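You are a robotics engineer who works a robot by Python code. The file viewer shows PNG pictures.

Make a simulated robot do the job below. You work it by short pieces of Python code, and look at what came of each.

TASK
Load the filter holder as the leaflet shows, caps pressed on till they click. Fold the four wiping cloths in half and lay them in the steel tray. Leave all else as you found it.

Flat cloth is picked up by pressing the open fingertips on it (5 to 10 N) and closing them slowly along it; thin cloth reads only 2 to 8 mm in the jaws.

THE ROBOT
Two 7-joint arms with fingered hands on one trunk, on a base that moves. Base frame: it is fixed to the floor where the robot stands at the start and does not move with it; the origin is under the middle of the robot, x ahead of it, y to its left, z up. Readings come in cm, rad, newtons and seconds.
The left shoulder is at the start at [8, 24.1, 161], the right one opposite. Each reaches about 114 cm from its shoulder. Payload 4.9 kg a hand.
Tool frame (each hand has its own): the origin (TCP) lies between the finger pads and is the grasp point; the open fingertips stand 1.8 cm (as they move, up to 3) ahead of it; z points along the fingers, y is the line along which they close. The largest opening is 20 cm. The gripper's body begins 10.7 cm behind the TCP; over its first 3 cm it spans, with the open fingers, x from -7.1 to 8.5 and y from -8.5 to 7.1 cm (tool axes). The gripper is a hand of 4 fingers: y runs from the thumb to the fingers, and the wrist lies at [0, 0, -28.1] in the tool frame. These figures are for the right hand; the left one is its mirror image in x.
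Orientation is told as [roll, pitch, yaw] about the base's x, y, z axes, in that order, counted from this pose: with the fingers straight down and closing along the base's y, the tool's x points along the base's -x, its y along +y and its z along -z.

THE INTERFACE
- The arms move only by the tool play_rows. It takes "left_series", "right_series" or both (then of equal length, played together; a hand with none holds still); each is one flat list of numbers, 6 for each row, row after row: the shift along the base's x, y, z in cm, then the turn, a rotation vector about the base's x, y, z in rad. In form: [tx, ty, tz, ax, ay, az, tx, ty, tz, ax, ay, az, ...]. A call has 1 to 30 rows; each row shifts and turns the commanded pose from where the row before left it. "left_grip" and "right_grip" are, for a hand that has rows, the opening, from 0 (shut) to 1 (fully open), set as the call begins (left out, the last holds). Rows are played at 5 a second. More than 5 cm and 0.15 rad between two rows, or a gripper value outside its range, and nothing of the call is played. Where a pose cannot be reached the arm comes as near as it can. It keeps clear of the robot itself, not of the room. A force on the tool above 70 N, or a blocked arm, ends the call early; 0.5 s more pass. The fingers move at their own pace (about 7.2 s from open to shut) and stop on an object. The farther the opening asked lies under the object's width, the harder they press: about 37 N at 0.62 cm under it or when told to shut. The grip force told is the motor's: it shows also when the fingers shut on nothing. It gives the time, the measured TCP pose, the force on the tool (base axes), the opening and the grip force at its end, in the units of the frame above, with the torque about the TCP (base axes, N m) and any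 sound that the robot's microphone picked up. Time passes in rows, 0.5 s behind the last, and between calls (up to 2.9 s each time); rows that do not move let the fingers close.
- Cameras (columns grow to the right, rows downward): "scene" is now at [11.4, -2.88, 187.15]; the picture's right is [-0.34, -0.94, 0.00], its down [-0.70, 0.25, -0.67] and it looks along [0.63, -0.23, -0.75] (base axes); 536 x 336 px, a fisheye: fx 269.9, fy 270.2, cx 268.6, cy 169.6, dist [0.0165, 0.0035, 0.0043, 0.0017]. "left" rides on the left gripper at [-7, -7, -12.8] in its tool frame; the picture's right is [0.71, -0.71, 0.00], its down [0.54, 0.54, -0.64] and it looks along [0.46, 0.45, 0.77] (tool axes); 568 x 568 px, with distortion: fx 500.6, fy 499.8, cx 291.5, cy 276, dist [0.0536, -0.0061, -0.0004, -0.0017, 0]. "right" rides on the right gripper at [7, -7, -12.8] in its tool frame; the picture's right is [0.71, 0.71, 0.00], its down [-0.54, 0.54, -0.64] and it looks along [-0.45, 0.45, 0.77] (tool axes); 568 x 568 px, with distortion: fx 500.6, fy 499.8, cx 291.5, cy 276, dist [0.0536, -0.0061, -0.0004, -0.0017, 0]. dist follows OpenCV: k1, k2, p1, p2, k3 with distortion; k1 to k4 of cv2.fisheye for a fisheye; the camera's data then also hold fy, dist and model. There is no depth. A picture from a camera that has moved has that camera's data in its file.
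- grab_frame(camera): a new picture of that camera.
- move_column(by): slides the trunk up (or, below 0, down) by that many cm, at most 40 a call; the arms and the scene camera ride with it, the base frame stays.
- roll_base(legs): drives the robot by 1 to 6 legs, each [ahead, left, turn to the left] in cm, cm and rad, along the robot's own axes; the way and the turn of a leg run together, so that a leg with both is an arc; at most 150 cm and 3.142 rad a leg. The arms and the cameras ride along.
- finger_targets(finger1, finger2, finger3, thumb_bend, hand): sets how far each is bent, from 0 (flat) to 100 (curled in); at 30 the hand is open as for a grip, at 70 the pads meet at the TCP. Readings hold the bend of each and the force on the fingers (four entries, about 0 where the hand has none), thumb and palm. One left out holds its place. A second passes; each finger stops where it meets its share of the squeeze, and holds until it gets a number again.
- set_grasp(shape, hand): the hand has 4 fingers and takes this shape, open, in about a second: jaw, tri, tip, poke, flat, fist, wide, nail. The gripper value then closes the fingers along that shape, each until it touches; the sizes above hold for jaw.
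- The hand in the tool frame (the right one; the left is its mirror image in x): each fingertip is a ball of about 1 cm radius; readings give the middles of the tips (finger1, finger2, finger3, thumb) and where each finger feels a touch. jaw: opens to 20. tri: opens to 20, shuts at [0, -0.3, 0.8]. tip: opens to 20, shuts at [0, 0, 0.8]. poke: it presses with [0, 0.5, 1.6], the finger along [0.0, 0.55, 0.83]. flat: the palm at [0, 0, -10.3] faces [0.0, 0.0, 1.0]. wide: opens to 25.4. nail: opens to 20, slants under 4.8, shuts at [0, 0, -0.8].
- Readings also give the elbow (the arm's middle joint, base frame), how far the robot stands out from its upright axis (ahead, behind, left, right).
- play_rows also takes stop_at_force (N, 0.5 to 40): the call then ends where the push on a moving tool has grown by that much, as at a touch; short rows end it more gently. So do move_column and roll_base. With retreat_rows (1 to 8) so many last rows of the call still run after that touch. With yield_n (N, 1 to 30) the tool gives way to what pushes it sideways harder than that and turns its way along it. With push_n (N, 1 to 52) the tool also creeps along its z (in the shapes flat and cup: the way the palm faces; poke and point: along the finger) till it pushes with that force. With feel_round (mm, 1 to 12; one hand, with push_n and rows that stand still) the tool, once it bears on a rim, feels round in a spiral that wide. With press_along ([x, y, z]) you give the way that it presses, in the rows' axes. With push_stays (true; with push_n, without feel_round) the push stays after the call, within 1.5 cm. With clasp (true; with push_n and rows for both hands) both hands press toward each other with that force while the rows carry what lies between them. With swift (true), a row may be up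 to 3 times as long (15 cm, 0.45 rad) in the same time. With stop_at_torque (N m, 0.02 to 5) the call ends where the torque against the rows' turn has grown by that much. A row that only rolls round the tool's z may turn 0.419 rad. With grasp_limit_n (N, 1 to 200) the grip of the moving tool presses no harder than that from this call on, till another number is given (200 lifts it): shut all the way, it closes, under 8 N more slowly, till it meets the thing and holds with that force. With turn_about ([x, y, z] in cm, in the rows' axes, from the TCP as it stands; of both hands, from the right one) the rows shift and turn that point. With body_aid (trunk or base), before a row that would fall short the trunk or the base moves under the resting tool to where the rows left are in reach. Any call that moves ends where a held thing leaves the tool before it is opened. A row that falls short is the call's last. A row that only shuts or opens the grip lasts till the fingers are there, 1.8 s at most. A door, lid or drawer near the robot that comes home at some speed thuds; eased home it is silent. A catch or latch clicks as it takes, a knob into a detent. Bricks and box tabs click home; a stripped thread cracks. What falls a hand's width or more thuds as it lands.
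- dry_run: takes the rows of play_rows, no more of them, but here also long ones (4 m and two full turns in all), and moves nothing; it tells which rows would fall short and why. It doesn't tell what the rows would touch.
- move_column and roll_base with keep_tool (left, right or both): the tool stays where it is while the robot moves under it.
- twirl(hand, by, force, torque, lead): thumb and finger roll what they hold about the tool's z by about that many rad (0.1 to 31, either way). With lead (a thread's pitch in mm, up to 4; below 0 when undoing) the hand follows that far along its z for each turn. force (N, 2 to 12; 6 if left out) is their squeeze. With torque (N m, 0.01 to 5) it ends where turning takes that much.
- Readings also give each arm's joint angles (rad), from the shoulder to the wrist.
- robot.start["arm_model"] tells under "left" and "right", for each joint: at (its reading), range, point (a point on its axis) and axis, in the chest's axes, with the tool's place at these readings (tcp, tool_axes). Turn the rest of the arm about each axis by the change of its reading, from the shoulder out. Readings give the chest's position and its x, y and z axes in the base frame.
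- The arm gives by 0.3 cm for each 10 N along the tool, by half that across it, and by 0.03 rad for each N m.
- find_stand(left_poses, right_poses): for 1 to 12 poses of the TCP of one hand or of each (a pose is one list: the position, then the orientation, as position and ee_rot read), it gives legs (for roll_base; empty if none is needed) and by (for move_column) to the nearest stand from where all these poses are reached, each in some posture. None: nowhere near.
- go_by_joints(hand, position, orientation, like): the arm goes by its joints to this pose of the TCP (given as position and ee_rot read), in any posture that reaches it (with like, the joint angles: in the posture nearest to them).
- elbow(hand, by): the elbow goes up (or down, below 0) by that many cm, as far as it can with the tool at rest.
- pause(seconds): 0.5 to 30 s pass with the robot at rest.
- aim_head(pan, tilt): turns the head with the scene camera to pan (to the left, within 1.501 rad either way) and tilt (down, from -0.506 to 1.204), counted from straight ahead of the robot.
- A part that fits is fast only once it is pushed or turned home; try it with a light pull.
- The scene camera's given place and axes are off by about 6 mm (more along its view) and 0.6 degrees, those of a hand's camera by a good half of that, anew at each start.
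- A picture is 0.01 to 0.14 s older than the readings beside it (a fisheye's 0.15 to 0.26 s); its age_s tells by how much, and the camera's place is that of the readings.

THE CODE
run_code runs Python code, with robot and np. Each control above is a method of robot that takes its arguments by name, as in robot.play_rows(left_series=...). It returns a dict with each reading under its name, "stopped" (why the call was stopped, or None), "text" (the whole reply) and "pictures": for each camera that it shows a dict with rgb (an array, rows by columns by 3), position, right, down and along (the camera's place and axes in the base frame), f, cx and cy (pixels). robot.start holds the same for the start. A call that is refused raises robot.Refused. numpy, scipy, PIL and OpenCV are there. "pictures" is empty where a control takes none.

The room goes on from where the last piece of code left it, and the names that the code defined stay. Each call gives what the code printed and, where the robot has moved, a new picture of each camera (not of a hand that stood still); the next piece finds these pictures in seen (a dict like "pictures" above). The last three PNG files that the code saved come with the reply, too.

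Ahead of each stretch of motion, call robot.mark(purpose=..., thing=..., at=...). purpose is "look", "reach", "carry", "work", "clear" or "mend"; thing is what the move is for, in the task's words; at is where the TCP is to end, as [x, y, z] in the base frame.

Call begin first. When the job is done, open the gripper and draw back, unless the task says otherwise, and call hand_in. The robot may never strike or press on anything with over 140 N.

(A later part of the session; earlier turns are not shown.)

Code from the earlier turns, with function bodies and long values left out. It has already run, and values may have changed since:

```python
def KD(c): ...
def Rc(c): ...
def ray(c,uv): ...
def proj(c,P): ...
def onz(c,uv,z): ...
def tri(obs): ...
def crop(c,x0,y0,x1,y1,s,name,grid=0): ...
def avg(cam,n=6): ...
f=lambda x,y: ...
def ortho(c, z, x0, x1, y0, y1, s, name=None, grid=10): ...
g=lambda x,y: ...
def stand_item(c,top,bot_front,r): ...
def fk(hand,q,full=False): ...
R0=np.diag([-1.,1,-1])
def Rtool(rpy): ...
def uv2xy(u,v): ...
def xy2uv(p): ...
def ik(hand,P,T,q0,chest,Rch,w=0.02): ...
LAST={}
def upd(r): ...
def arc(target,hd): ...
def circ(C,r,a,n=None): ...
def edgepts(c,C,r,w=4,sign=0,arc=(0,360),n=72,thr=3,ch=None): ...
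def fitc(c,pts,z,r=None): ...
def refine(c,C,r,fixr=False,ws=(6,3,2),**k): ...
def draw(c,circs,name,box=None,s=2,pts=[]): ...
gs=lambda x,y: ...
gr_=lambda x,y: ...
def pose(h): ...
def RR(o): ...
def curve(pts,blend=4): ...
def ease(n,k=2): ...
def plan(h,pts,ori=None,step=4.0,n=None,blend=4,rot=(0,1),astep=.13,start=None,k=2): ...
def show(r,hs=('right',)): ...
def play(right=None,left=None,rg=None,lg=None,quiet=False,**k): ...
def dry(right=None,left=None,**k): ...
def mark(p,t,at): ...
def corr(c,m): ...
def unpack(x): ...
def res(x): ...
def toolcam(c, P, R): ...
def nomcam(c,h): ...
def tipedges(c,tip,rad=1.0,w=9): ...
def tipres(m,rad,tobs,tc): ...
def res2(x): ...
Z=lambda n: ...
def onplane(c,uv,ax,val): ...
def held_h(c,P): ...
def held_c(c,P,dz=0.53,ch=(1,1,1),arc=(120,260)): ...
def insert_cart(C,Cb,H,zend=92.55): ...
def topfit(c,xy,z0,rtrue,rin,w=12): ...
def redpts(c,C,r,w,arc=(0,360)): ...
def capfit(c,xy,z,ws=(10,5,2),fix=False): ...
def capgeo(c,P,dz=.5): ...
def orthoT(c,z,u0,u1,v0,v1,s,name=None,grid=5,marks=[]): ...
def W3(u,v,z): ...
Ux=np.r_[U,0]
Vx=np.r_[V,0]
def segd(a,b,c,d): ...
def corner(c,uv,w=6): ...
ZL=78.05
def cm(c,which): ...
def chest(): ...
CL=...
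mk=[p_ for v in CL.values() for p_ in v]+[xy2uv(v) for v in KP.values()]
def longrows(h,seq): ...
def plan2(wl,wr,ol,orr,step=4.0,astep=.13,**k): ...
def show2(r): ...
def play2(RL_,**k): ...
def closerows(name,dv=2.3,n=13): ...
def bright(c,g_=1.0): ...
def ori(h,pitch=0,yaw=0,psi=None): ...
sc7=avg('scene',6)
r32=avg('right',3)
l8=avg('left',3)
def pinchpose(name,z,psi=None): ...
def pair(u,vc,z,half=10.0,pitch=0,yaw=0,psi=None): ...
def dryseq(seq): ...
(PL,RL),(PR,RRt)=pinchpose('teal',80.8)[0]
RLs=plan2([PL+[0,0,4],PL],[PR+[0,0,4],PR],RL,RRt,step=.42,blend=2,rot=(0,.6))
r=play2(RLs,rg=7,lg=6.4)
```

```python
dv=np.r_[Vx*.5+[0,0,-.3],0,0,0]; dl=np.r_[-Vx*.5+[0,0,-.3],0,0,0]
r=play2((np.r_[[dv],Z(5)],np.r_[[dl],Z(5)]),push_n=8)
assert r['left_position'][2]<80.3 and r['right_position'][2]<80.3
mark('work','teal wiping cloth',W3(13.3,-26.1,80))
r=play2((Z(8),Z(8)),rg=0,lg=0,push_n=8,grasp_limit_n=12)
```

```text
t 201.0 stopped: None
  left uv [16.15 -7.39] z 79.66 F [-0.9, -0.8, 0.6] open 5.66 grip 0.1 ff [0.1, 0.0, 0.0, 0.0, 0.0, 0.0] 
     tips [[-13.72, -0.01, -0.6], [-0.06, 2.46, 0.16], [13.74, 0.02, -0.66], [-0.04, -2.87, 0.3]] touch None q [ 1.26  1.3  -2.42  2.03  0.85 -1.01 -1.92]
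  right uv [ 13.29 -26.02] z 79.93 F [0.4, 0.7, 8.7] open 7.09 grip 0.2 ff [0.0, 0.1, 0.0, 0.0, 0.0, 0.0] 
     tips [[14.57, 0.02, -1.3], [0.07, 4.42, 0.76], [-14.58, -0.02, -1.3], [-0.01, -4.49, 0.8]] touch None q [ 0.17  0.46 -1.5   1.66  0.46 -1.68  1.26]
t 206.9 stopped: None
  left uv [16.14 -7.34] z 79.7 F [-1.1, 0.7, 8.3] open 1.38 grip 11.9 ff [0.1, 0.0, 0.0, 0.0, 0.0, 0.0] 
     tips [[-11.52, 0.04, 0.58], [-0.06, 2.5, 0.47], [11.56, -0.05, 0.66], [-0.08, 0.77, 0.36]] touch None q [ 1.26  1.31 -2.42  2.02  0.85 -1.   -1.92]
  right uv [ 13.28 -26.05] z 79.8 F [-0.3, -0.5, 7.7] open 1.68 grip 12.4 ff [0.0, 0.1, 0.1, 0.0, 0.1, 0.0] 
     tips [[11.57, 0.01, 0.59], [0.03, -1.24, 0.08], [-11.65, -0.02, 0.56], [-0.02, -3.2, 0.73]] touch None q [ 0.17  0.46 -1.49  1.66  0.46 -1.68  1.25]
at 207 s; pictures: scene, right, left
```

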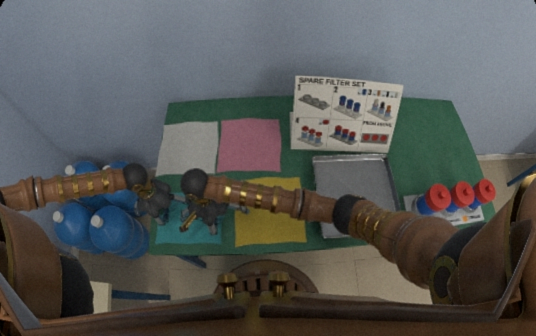

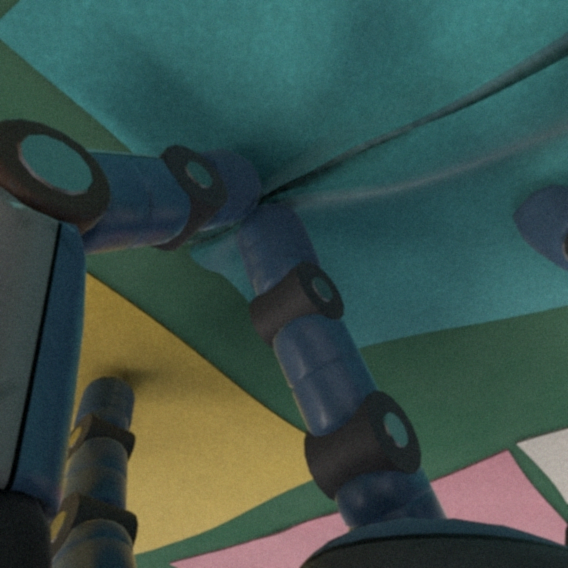

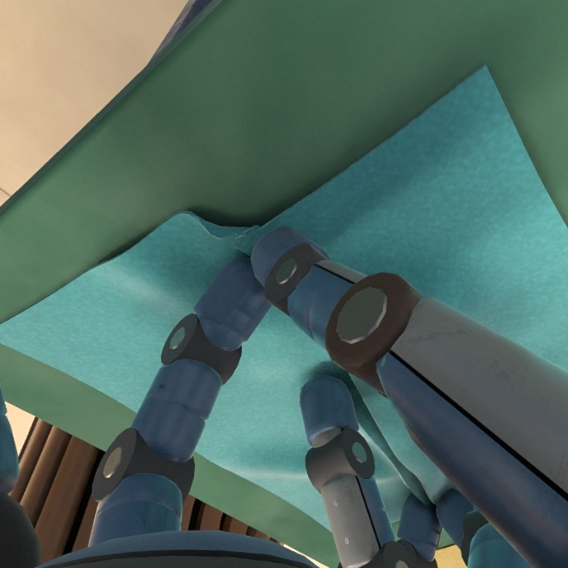

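```python
r33=avg('right',6); l9=avg('left',4); sc8=avg('scene',6)
crop(bright(r33,1.9),130,60,430,330,4,'a.png'); crop(bright(l9),120,150,460,540,3,'b.png')
orthoT(cm(sc8,'scene'),ZL,-2,34,-45,5,20,'c.png',marks=list(CL['teal']))
print(r['text'])
```

```text
clock: 206.9
left_position: [70.01, 11.78, 79.7]
left_ee_rot: [0.0, -0.002, 1.827]
left_wrist_force: [-1.1, 0.7, 8.3]
left_mean force: [-1.41, 0.51, 8.31]
left_ft_torque: [-0.05, -0.26, -0.04]
left_opening: 1.38
left_grip_force: 11.9
left_shape: tip
left_bend: [26.0, 65.0, 26.0, 71.0]
left_finger forces: [0.1, 0.0, 0.0, 0.0, 0.0, 0.0]
left_fingertips: [[-11.52, 0.04, 0.58], [-0.06, 2.5, 0.47], [11.56, -0.05, 0.66], [-0.08, 0.77, 0.36]]
left_joint angles: [1.262, 1.306, -2.419, 2.023, 0.853, -1.005, -1.923]
left_elbow: [48.0, 37.0, 132.4]
right_position: [69.78, -7.14, 79.8]
right_ee_rot: [-0.002, -0.002, -1.318]
right_wrist_force: [-0.3, -0.5, 7.7]
right_mean force: [0.08, -0.07, 8.25]
right_ft_torque: [-0.11, 0.05, 0.17]
right_opening: 1.68
right_grip_force: 12.4
right_shape: tip
right_bend: [27.0, 75.0, 26.0, 60.0]
right_finger forces: [0.0, 0.1, 0.1, 0.0, 0.1, 0.0]
right_fingertips: [[11.57, 0.01, 0.59], [0.03, -1.24, 0.08], [-11.65, -0.02, 0.56], [-0.02, -3.2, 0.73]]
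right_joint angles: [0.171, 0.461, -1.494, 1.655, 0.461, -1.681, 1.253]
right_elbow: [65.1, -48.5, 107.2]
left joints allow a turn about the tool's z of: [1.222, -5.585]
right joints allow a turn about the tool's z of: [2.094, -5.061]
trunk travel left (down, up): [-48.8, 35.2]
robot x, y, heading: [33.43, -29.19, 0.138]
stands out: [50.0, 30.0, 72.0, 33.0]
chest position: [33.85, -28.9, 147.09]
chest axes: [[0.9905, 0.1372, -0.0024], [-0.1372, 0.9905, -0.0019], [0.0021, 0.0022, 1.0]]
head pan, tilt: [-0.052, 1.1]
at 207 s; pictures: a.png, b.png, c.png
```

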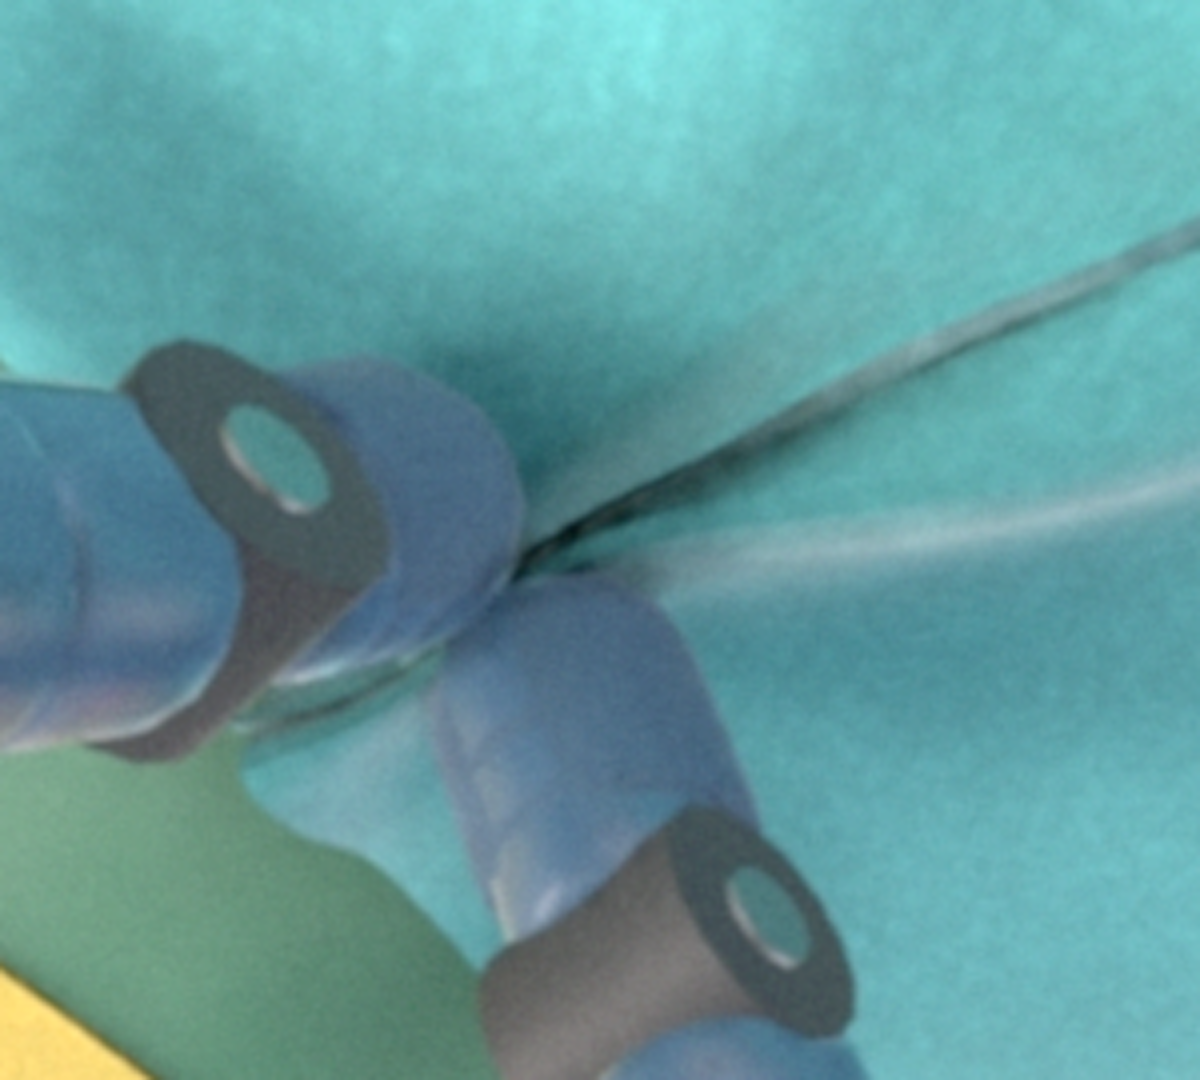

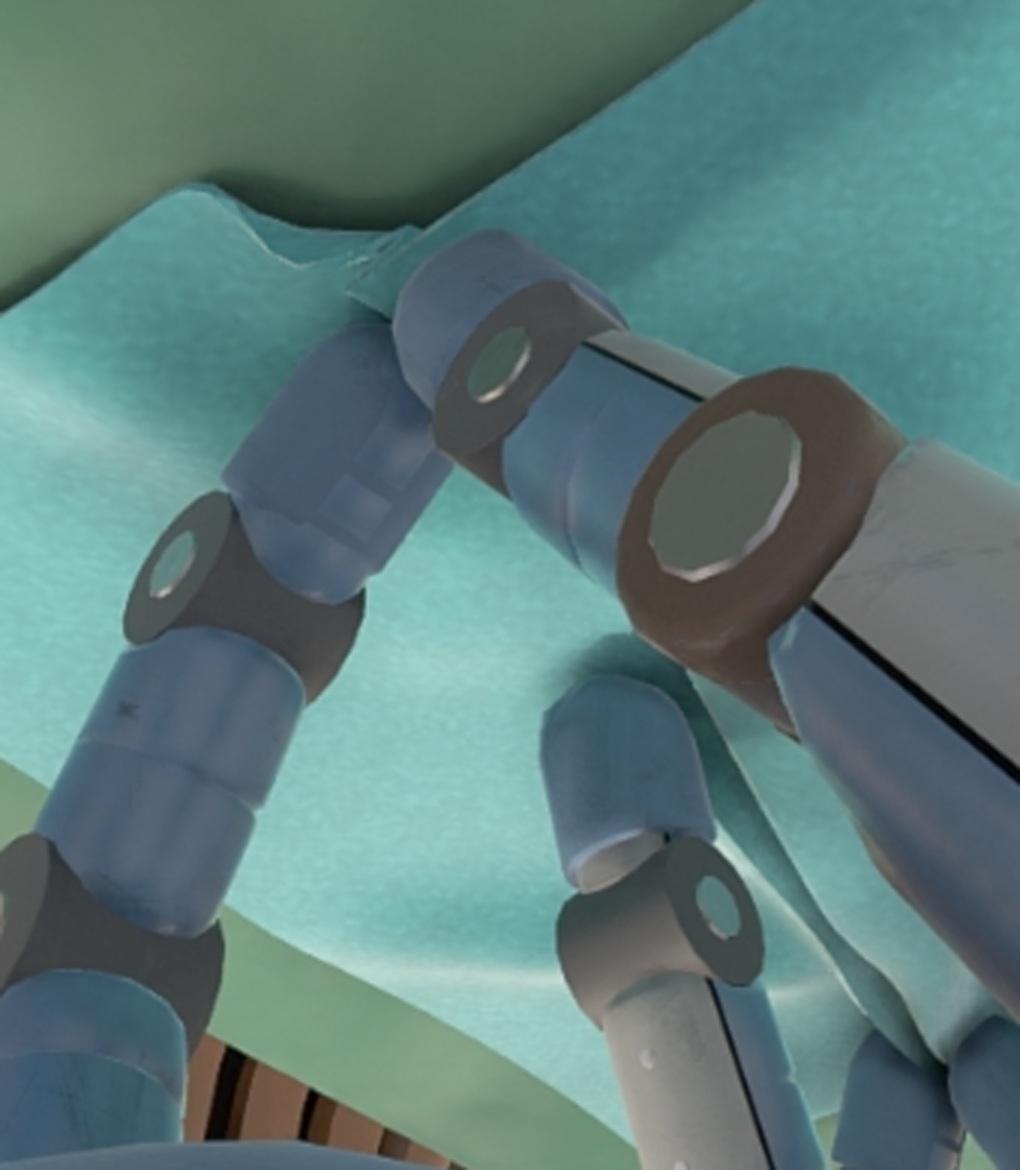

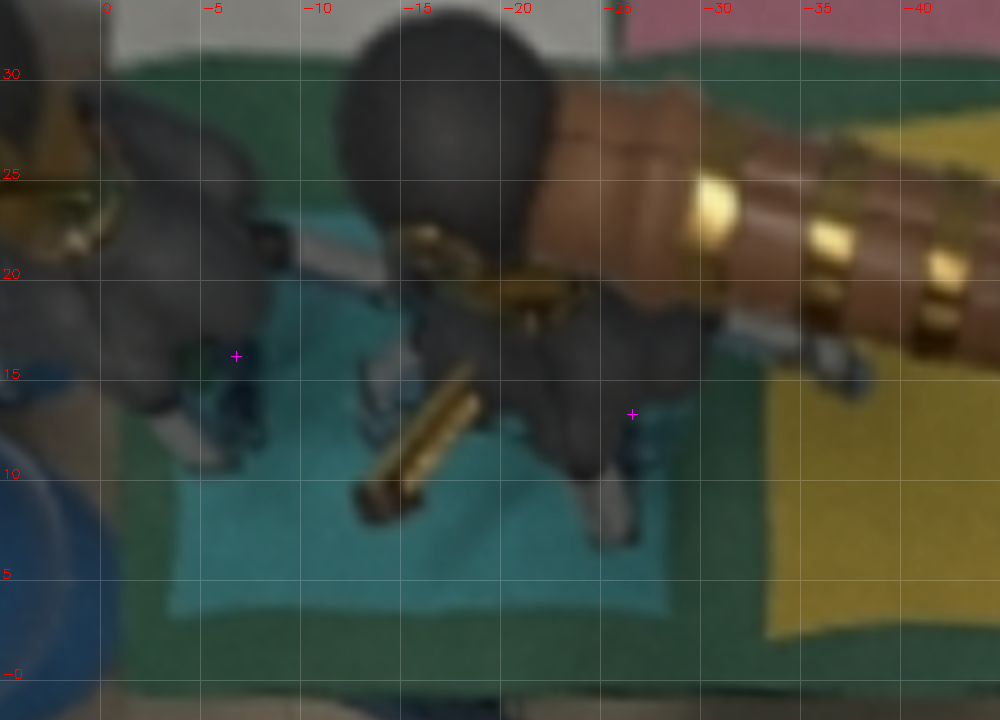

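```python
up=np.tile([0,0,.6,0,0,0],(6,1))
r=play2((up,up))
print(r['left_bend'],r['right_bend'])
```

```text
t 208.0 stopped: stopped in row 4 (left hand): the held thing left the tool; the commanded pose is now the measured one
  left uv [16.13 -7.37] z 81.78 F [0.4, -0.4, -0.7] open 1.02 grip 0.1 ff [0.0, 0.1, 0.0, 0.0, 0.0, 0.0] 
     tips [[-13.68, 0.03, -0.61], [0.03, 2.4, 0.71], [13.59, -0.05, -0.49], [0.03, 0.28, 0.73]] touch None q [ 1.27  1.34 -2.4   2.07  0.87 -1.02 -1.91]
  right uv [ 13.28 -26.04] z 81.76 F [0.6, -1.2, -0.1] open 1.66 grip 11.6 ff [0.0, 0.1, 0.0, 0.0, 0.1, 0.1] 
     tips [[11.57, 0.01, 0.59], [0.03, -1.24, 0.08], [-11.65, -0.02, 0.56], [-0.02, -3.2, 0.73]] touch None q [ 0.17  0.46 -1.48  1.7   0.46 -1.72  1.26]
  > stopped in row 4 (left hand): the held thing left the tool; the commanded pose is now the measured one
[12.0, 65.0, 12.0, 71.0] [27.0, 75.0, 26.0, 60.0]
at 208 s; pictures: scene, right, left
```

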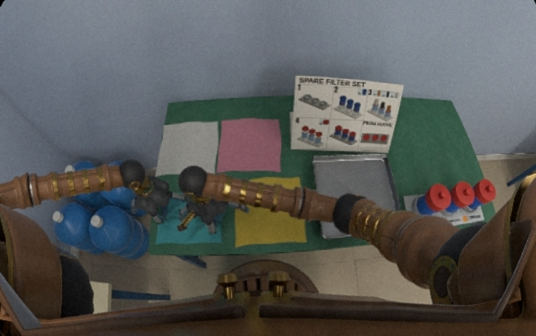

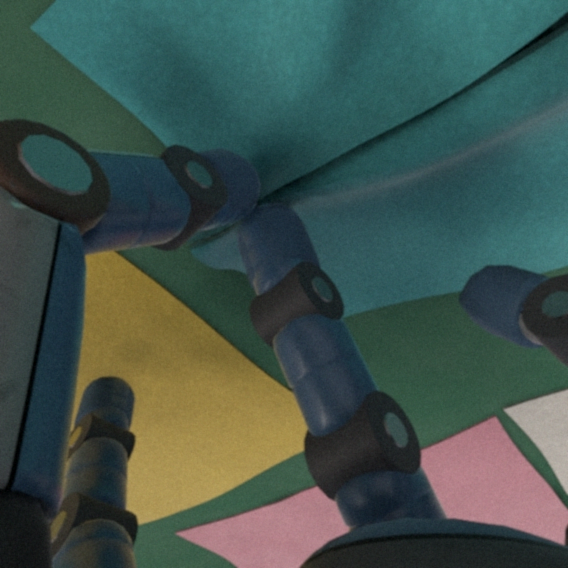

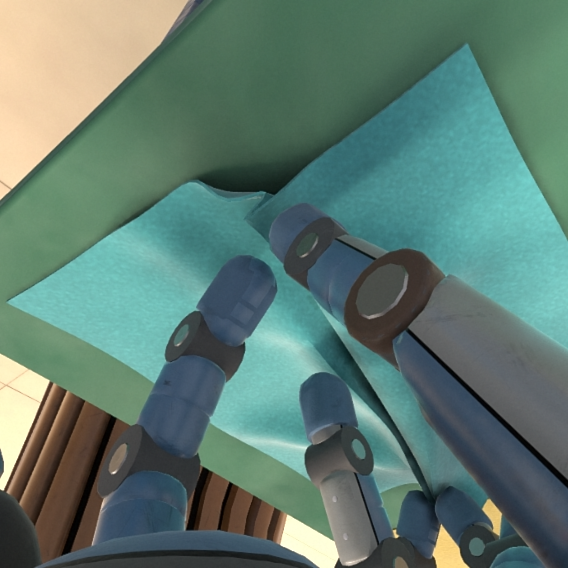

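```python
mark('mend','teal wiping cloth',W3(13.3,-26.1,80))
dn=np.tile([0,0,-.2,0,0,0],(7,1))
r=play2((dn,dn),lg=4.2)
r=play2((Z(4),Z(4)),push_n=5)
sh=np.tile(np.r_[Ux*.06,0,0,0],(20,1))
r=play2((sh*.3,sh),push_n=5,rg=11.5,lg=11.5)
```

```text
t 210.1 stopped: None
  left uv [16.15 -7.36] z 80.39 F [-1.3, -0.7, 0.2] open 4.19 grip 0.1 ff [0.1, 0.0, 0.0, 0.0, 0.1, 0.0] 
     tips [[-14.53, 0.02, -1.39], [-0.05, 3.0, 0.84], [14.58, 0.05, -1.29], [-0.08, -3.05, 0.77]] touch None q [ 1.26  1.32 -2.42  2.04  0.85 -1.01 -1.91]
  right uv [ 13.23 -26.  ] z 80.36 F [-0.4, -0.9, 1.2] open 1.66 grip 11.9 ff [0.0, 0.0, 0.1, 0.0, 0.0, 0.1] 
     tips [[11.57, 0.01, 0.59], [0.03, -1.24, 0.08], [-11.65, -0.02, 0.56], [-0.02, -3.2, 0.73]] touch None q [ 0.17  0.46 -1.49  1.67  0.45 -1.7   1.25]
t 211.2 stopped: None
  left uv [16.16 -7.38] z 79.99 F [-0.9, 0.1, 4.6] open 4.26 grip 0.0 ff [0.0, 0.0, 0.0, 0.1, 0.0, 0.0] 
     tips [[-14.53, 0.02, -1.39], [0.02, 3.1, 0.74], [14.58, 0.05, -1.29], [0.01, -3.02, 0.81]] touch None q [ 1.26  1.31 -2.42  2.03  0.85 -1.01 -1.91]
  right uv [ 13.29 -25.99] z 80.05 F [0.3, -1.1, 1.1] open 1.66 grip 11.5 ff [0.0, 0.0, 0.0, 0.0, 0.0, 0.1] 
     tips [[11.57, 0.01, 0.59], [0.03, -1.24, 0.08], [-11.65, -0.02, 0.56], [-0.02, -3.2, 0.73]] touch None q [ 0.17  0.45 -1.49  1.66  0.45 -1.69  1.25]
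t 216.9 stopped: None
  left uv [17.1  -7.37] z 79.97 F [-4.9, -0.6, 5.7] open 9.12 grip 0.5 ff [0.0, 0.0, 0.1, 0.1, 1.3, 0.0] 
     tips [[-14.21, 0.05, -1.01], [-0.02, 6.05, 0.77], [14.26, -0.06, -1.05], [-0.01, -4.99, 0.78]] touch [None, None, None, [0.04, -5.31, 1.89]] q [ 1.24  1.32 -2.4   2.    0.89 -1.   -1.93]
  right uv [ 13.58 -26.05] z 79.94 F [-3.1, -2.2, 5.3] open 8.98 grip 0.8 ff [0.0, 0.0, 0.0, 0.1, 0.1, 0.0] 
     tips [[14.3, 0.02, -1.04], [-0.06, 5.35, 0.83], [-14.22, -0.02, -0.93], [-0.03, -5.47, 0.82]] touch None q [ 0.17  0.46 -1.48  1.65  0.45 -1.68  1.24]
at 217 s; pictures: scene, right, left
```

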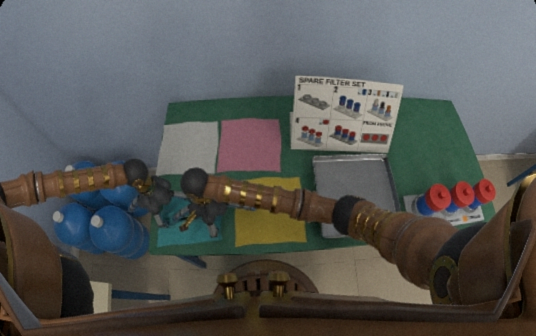

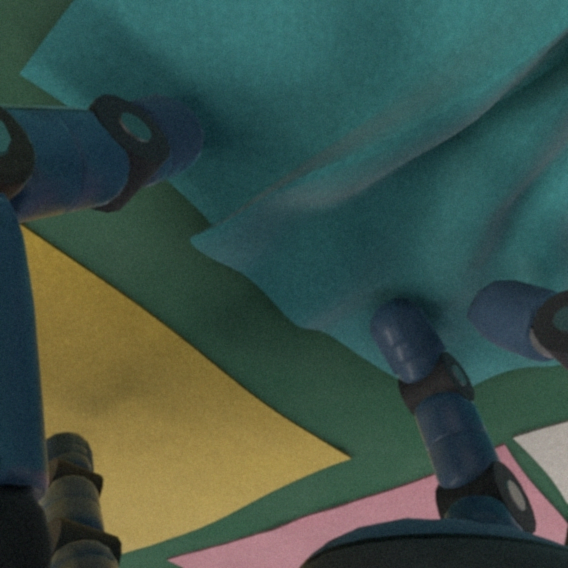

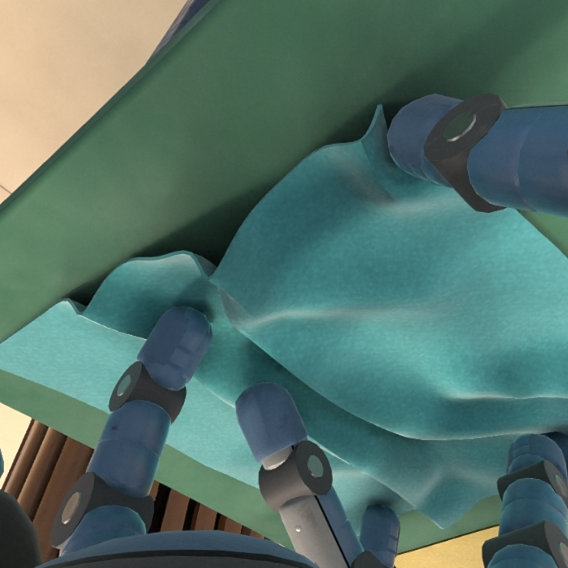

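```python
r34=avg('right',6); l10=avg('left',4); sc9=avg('scene',6)
def bc(c,g_): d=dict(c); d['rgb']=bright(c,g_); return d
orthoT(bc(cm(l10,'left'),1),ZL,-2,32,-38,2,22,'a.png'); orthoT(bc(cm(r34,'right'),1.7),ZL,-2,32,-38,2,22,'b.png'); orthoT(bc(cm(sc9,'scene'),1.3),ZL,-2,32,-38,2,22,'c.png')
print(r['text'])
```

```text
clock: 216.9
left_position: [70.96, 11.89, 79.97]
left_ee_rot: [0.009, -0.002, 1.827]
left_wrist_force: [-4.9, -0.6, 5.7]
left_ft_torque: [-0.08, -0.09, -0.07]
left_opening: 9.12
left_grip_force: 0.5
left_shape: tip
left_bend: [0.0, 50.0, 0.0, 54.0]
left_finger forces: [0.0, 0.0, 0.1, 0.1, 1.3, 0.0]
left_fingertips: [[-14.21, 0.05, -1.01], [-0.02, 6.05, 0.77], [14.26, -0.06, -1.05], [-0.01, -4.99, 0.78]]
left_touch: [-, -, -, [0.04, -5.31, 1.89]]
left_joint angles: [1.237, 1.316, -2.405, 2.005, 0.892, -1.0, -1.934]
left_elbow: [49.2, 36.9, 132.9]
right_position: [70.08, -7.1, 79.94]
right_ee_rot: [0.002, -0.002, -1.318]
right_wrist_force: [-3.1, -2.2, 5.3]
right_ft_torque: [0.25, 0.11, 0.13]
right_opening: 8.98
right_grip_force: 0.8
right_shape: tip
right_bend: [0.0, 53.0, 0.0, 52.0]
right_finger forces: [0.0, 0.0, 0.0, 0.1, 0.1, 0.0]
right_fingertips: [[14.3, 0.02, -1.04], [-0.06, 5.35, 0.83], [-14.22, -0.02, -0.93], [-0.03, -5.47, 0.82]]
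right_joint angles: [0.168, 0.456, -1.48, 1.653, 0.454, -1.684, 1.243]
right_elbow: [64.9, -48.5, 107.1]
left joints allow a turn about the tool's z of: [1.222, -5.585]
right joints allow a turn about the tool's z of: [2.094, -5.061]
trunk travel left (down, up): [-48.9, 35.1]
robot x, y, heading: [33.43, -29.19, 0.138]
stands out: [53.0, 30.0, 72.0, 33.0]
chest position: [33.81, -28.91, 147.08]
chest axes: [[0.9905, 0.1373, -0.0021], [-0.1373, 0.9905, -0.0019], [0.0018, 0.0022, 1.0]]
head pan, tilt: [-0.052, 1.1]
at 217 s; pictures: a.png, b.png, c.png
```

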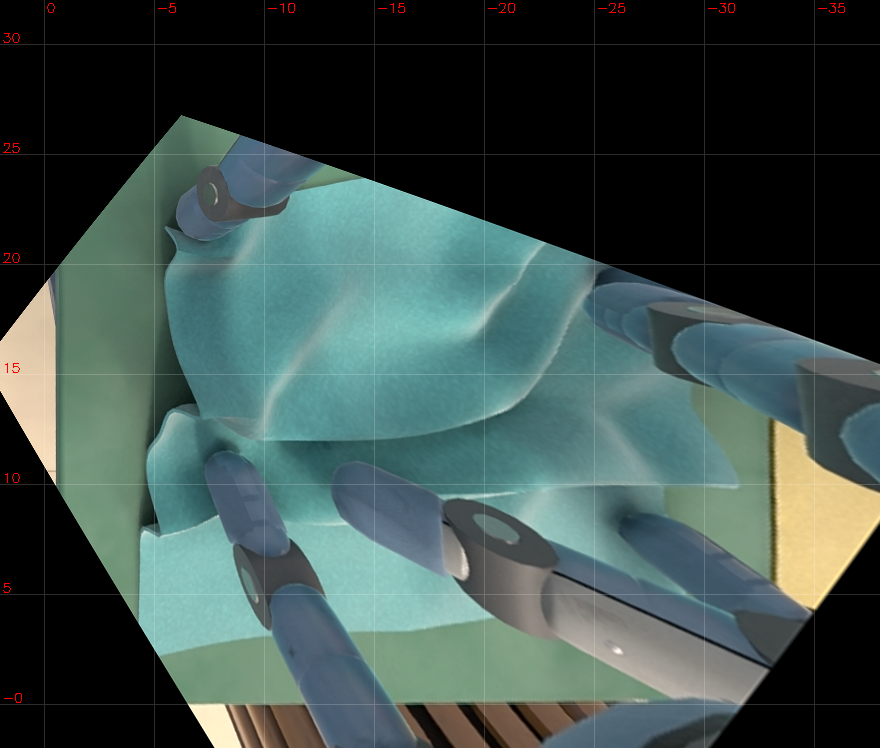

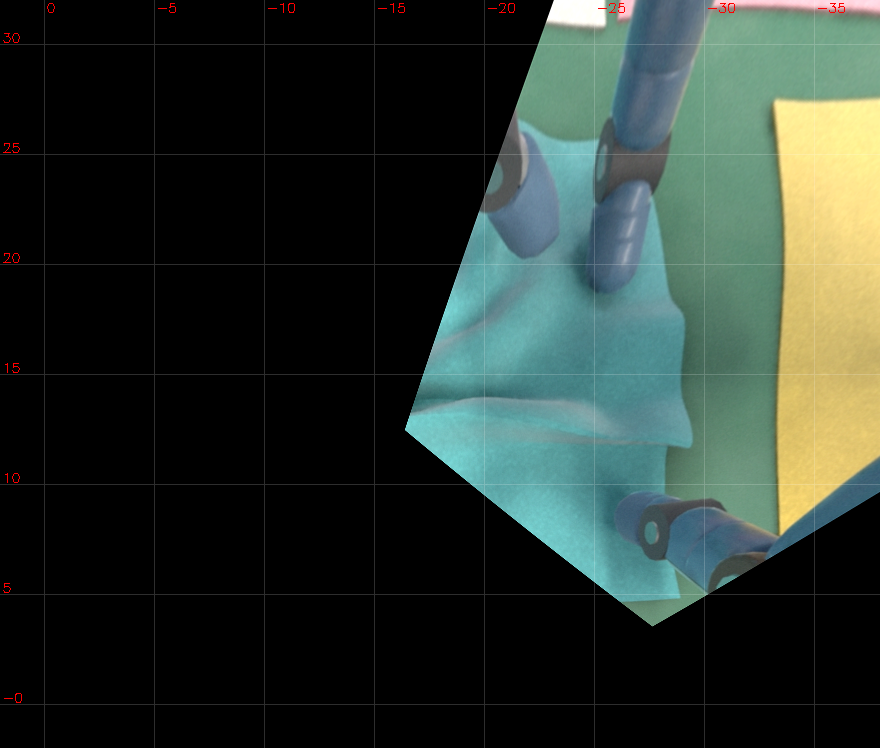

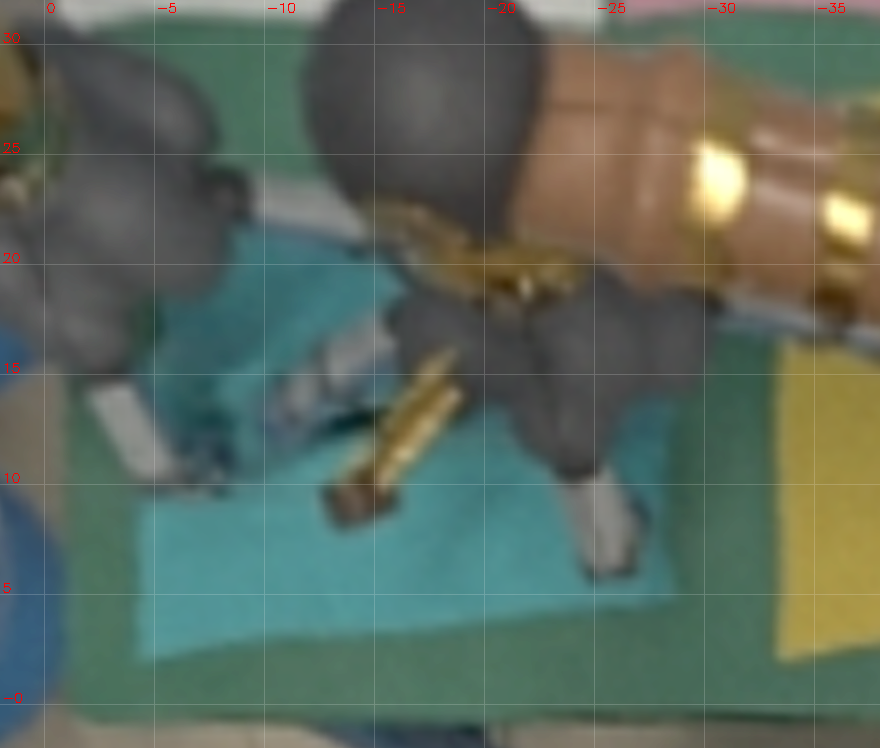

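```python
CL['teal']=((5.8,-6.8),(8.1,-26.1))
(PL,RL),(PR,RRt)=pinchpose('teal',82.5)[0]
pl,pr=pose('left')[0],pose('right')[0]
RLs=plan2([pl+[0,0,5.5],PL+[0,0,3],PL],[pr+[0,0,5.5],PR+[0,0,3],PR],RL,RRt,step=1.5,blend=2,rot=(.25,.8)); print(len(RLs[0]))
t_=robot.dry_run(left_series=[float(x) for x in RLs[1].ravel()],right_series=[float(x) for x in RLs[0].ravel()])['text']; print(t_[:200])
assert 'every row is in reach' in t_
mark('mend','teal wiping cloth',W3(*CL['teal'][1],80))
r=play2(RLs,rg=3.2,lg=3.2)
r35=avg('right',4); l11=avg('left',4)
def tipsw(h):
    p,Rn=pose(h); return p+np.array(LAST[h+'_fingertips'])@(Rn.as_matrix()@R0).T
mk2=[xy2uv(t) for h in('left','right') for t in tipsw(h)[[1,3]]]; print(mk2)
orthoT(bc(cm(l11,'left'),1),ZL,-4,26,-36,2,22,'a.png',marks=mk2); orthoT(bc(cm(r35,'right'),1.7),ZL,-4,26,-36,2,22,'b.png',marks=mk2)
```

```text
15
every row is in reach
left fingertips at the last pose, as now bent (base frame): [[52.9, 23.2, 83.3], [54.7, 7.9, 81.5], [67.1, -1.5, 83.3], [64.3, 13.4, 81.6]]
right fingertips at the last pose, as 
t 217.8 stopped: stopped in row 3 (right hand): the held thing left the tool; the commanded pose is now the measured one
  left uv [17.36 -7.41] z 82.4 F [-0.1, -0.1, -0.5] open 6.62 grip 0.1 ff [0.0, 0.0, 0.0, 0.0, 0.0, 0.1] 
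     tips [[-12.99, 0.02, -0.08], [-0.02, 3.7, 0.45], [13.07, -0.01, -0.12], [-0.03, -3.58, 0.48]] touch None q [ 1.25  1.35 -2.38  2.06  0.9  -1.02 -1.92]
  right uv [ 13.63 -26.08] z 81.51 F [0.7, -0.8, -0.3] open 6.43 grip 0.0 ff [0.0, 0.0, 0.1, 0.0, 0.0, 0.1] 
     tips [[14.26, -0.02, -0.95], [-0.02, 4.1, 0.77], [-14.22, -0.02, -0.93], [-0.02, -4.02, 0.84]] touch None q [ 0.17  0.46 -1.47  1.69  0.46 -1.72  1.25]
  > stopped in row 3 (right hand): the held thing left the tool; the commanded pose is now the measured one
[array([13.68, -7.82]), array([20.91, -6.97]), array([ 17.71, -25.64]), array([  9.65, -26.55])]
at 218 s; pictures: scene, right, left, a.png, b.png
```

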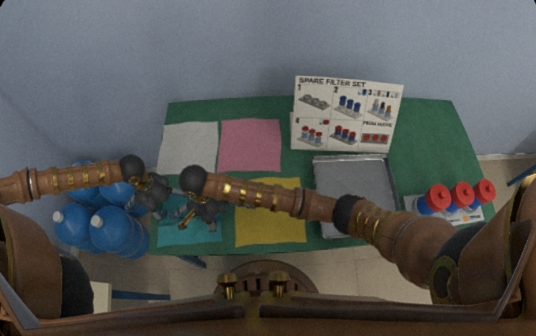

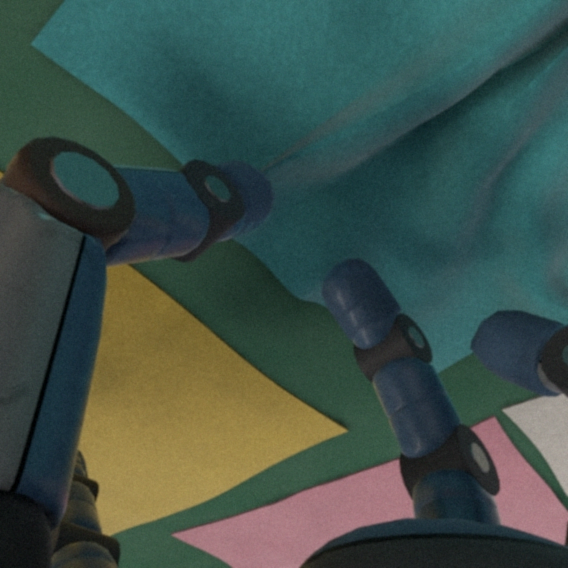

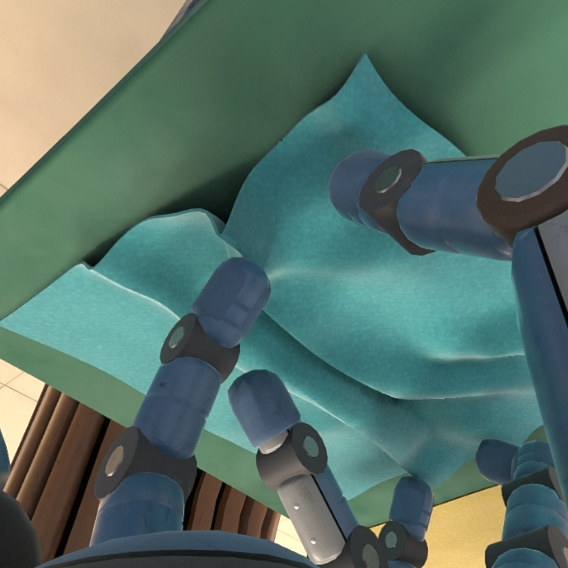

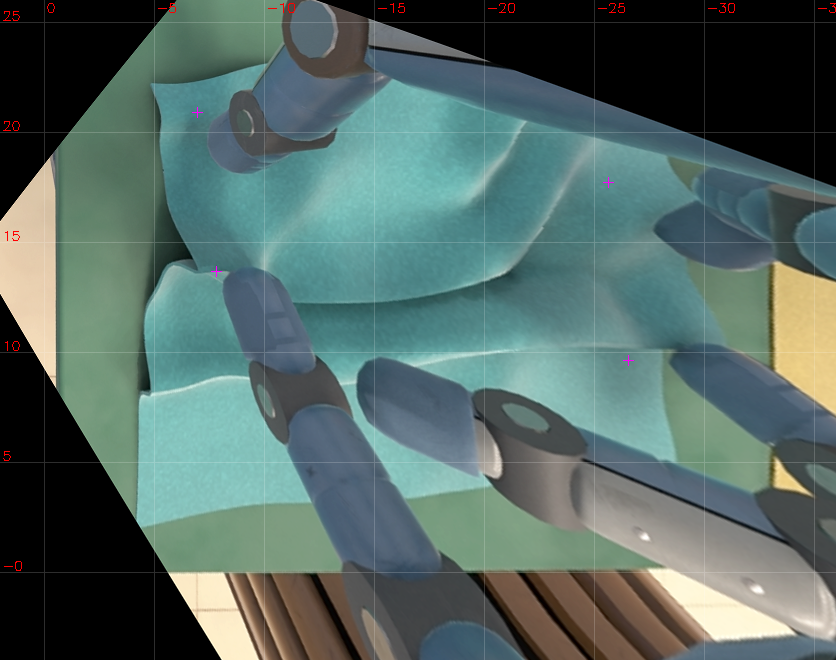

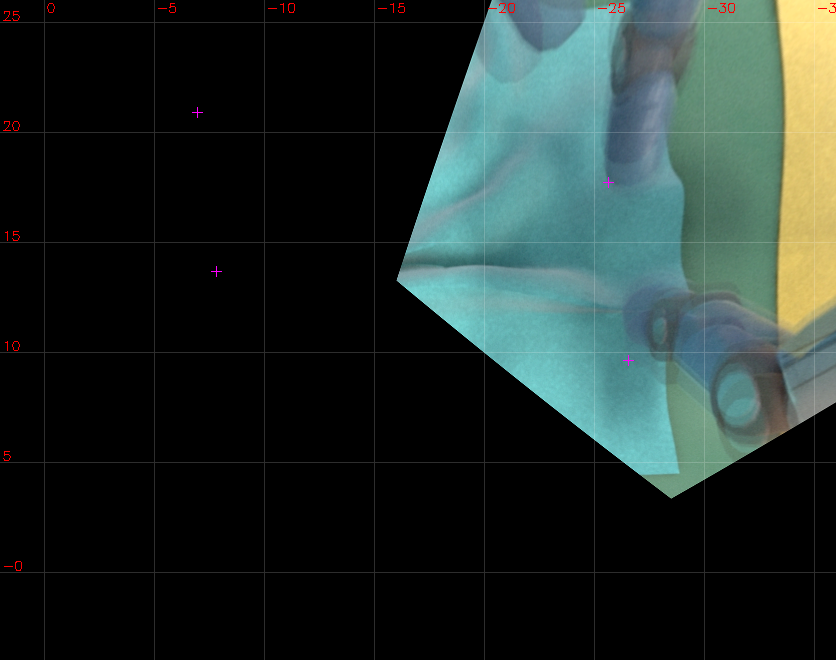

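```python
CL['teal']=((5.7,-6.8),(7.9,-26.1))
(PL,RL),(PR,RRt)=pinchpose('teal',81.6)[0]
pl,pr=pose('left')[0],pose('right')[0]
RLs=plan2([[*pl[:2],85.3],PL+[0,0,3.5],PL],[[*pr[:2],85.3],PR+[0,0,3.5],PR],RL,RRt,step=1.5,blend=2,rot=(.15,.8))
r=play2(RLs,rg=3.2,lg=3.2)
r35=avg('right',4); l11=avg('left',4)
mk2=[xy2uv(t) for h in('left','right') for t in tipsw(h)[[1,3]]]; print(mk2)
orthoT(bc(cm(l11,'left'),1),ZL,-4,26,-36,2,22,'a.png',marks=mk2); orthoT(bc(cm(r35,'right'),1.7),ZL,-4,26,-36,2,22,'b.png',marks=mk2)
```

```text
t 221.6 stopped: None
  left uv [ 5.72 -6.81] z 81.64 F [-0.7, 0.1, -0.1] open 3.17 grip 0.1 ff [0.0, 0.1, 0.1, 0.0, 0.1, 0.1] 
     tips [[-14.58, -0.03, -1.39], [0.04, 2.47, 0.81], [14.63, 0.0, -1.27], [-0.05, -2.56, 0.82]] touch None q [ 1.5   1.31 -2.54  2.23  0.65 -1.09 -1.64]
  right uv [  7.87 -26.09] z 81.66 F [0.3, -0.4, 1.2] open 3.3 grip 0.0 ff [0.1, 0.1, 0.1, 0.1, 0.0, 0.0] 
     tips [[13.83, -0.07, -0.62], [-0.03, 2.51, 0.85], [-14.6, -0.03, -1.31], [0.0, -2.56, 0.75]] touch None q [ 0.23  0.45 -1.62  1.78  0.45 -1.74  1.1 ]
[array([ 3.43, -7.75]), array([ 8.08, -5.83]), array([ 10.21, -25.2 ]), array([  5.48, -27.03])]
at 222 s; pictures: scene, right, left, a.png, b.png
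```

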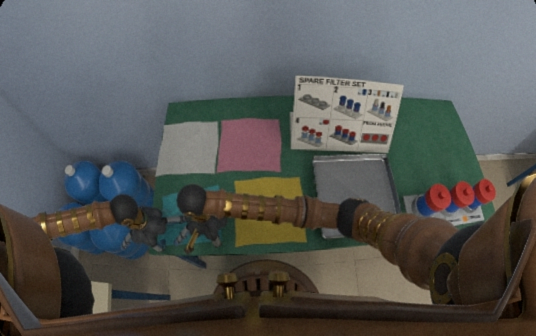

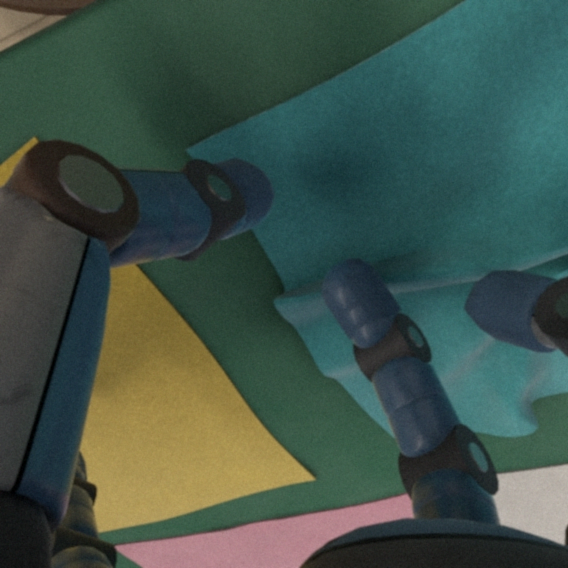

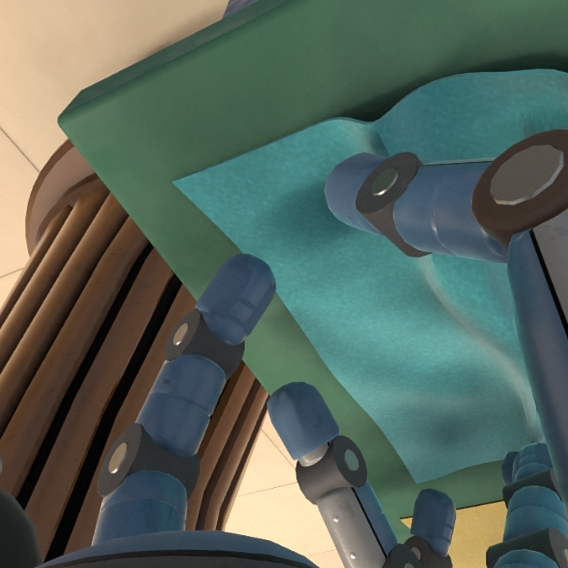

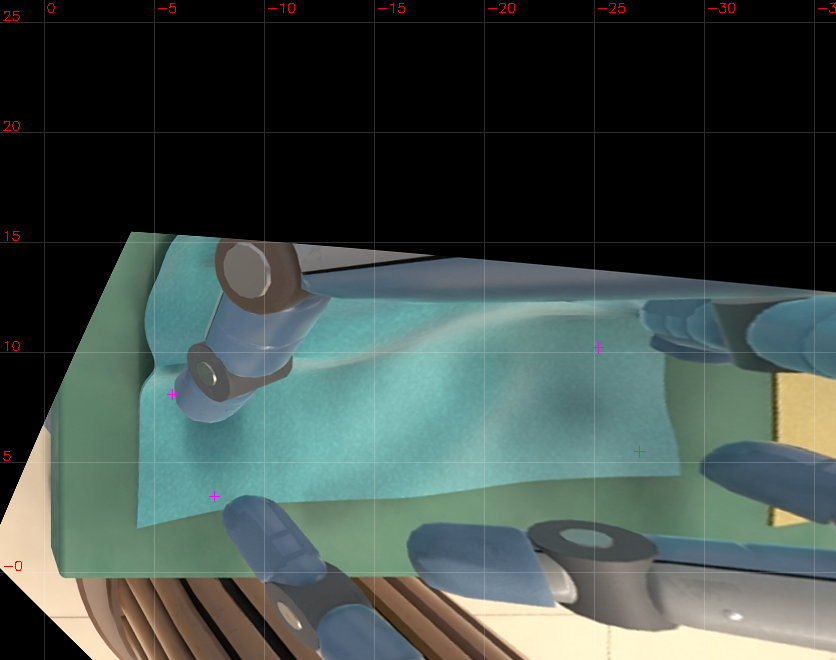

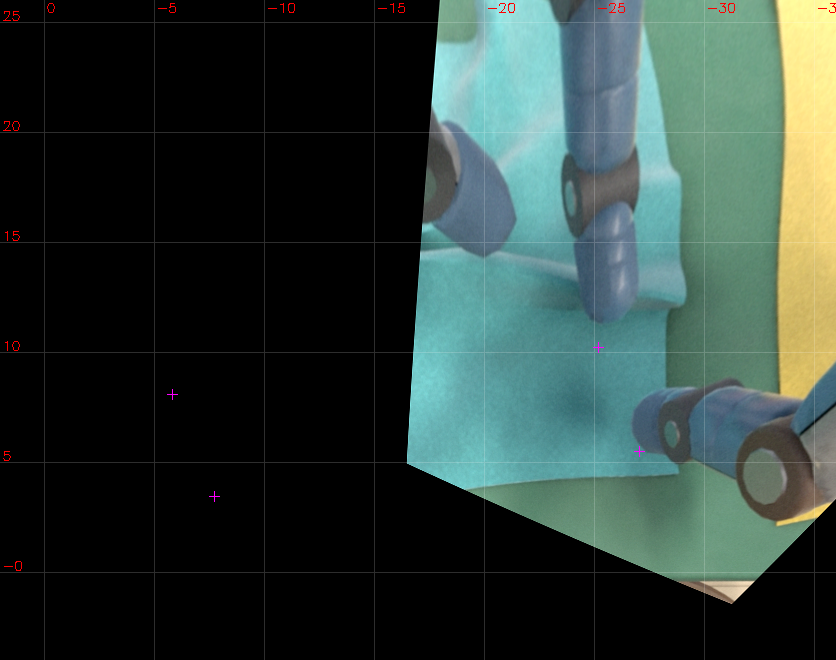

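```python
d0=np.array([0,0,-.5,0,0,0])
r=play2((np.r_[[d0]*2,Z(6)],np.r_[[d0]*2,Z(6)]),push_n=7)
print(r['left_bend'],r['right_bend'])
assert r['left_position'][2]<80.3 and r['right_position'][2]<80.3
mark('work','teal wiping cloth',W3(*CL['teal'][1],80))
r=upd(robot.finger_targets(finger2=74,thumb_bend=74,hand='right')); show2(r); print(r['left_bend'],r['right_bend'])
r36=avg('right',4); crop(bright(r36,1.9),130,80,460,400,3,'a.png')
```

```text
t 223.7 stopped: None
  left uv [ 5.74 -6.76] z 79.98 F [-1.2, 0.1, 6.6] open 3.33 grip 0.0 ff [0.0, 0.0, 0.0, 0.0, 0.0, 0.0] 
     tips [[-14.58, -0.03, -1.39], [0.04, 2.47, 0.81], [14.63, 0.0, -1.27], [-0.05, -2.56, 0.82]] touch None q [ 1.49  1.28 -2.56  2.2   0.64 -1.07 -1.64]
  right uv [  7.87 -26.1 ] z 80.18 F [-0.8, -0.4, 0.5] open 3.1 grip 0.1 ff [0.1, 0.1, 0.1, 0.1, 0.0, 0.0] 
     tips [[14.36, -0.01, -1.12], [-0.03, 2.51, 0.91], [-14.6, -0.03, -1.31], [0.0, -2.56, 0.75]] touch None q [ 0.23  0.44 -1.63  1.75  0.44 -1.71  1.09]
[0.0, 64.0, 0.0, 63.0] [0.0, 63.0, 0.0, 64.0]
t 225.0 stopped: None
  left uv [ 5.74 -6.76] z 80.02 F [-1.2, 0.3, 7.8] open 3.1 grip 0.0 ff [0.0, 0.0, 0.0, 0.0, 0.1, 0.0] 
     tips [[-14.58, -0.03, -1.39], [0.04, 2.47, 0.81], [14.63, 0.0, -1.27], [-0.05, -2.56, 0.82]] touch None q [ 1.49  1.29 -2.56  2.2   0.64 -1.07 -1.65]
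  right uv [  7.87 -26.1 ] z 80.18 F [-0.7, -0.5, 0.2] open 12.99 grip 0.1 ff [0.0, 0.0, 0.0, 0.1, 0.1, 0.0] 
     tips [[14.36, -0.01, -1.12], [0.04, 1.37, 0.73], [-14.6, -0.03, -1.31], [-0.07, -0.3, 0.36]] touch None q [ 0.23  0.44 -1.63  1.75  0.44 -1.71  1.09]
[0.0, 64.0, 0.0, 64.0] [0.0, 69.0, 0.0, 73.0]
at 225 s; pictures: scene, right, left, a.png
```

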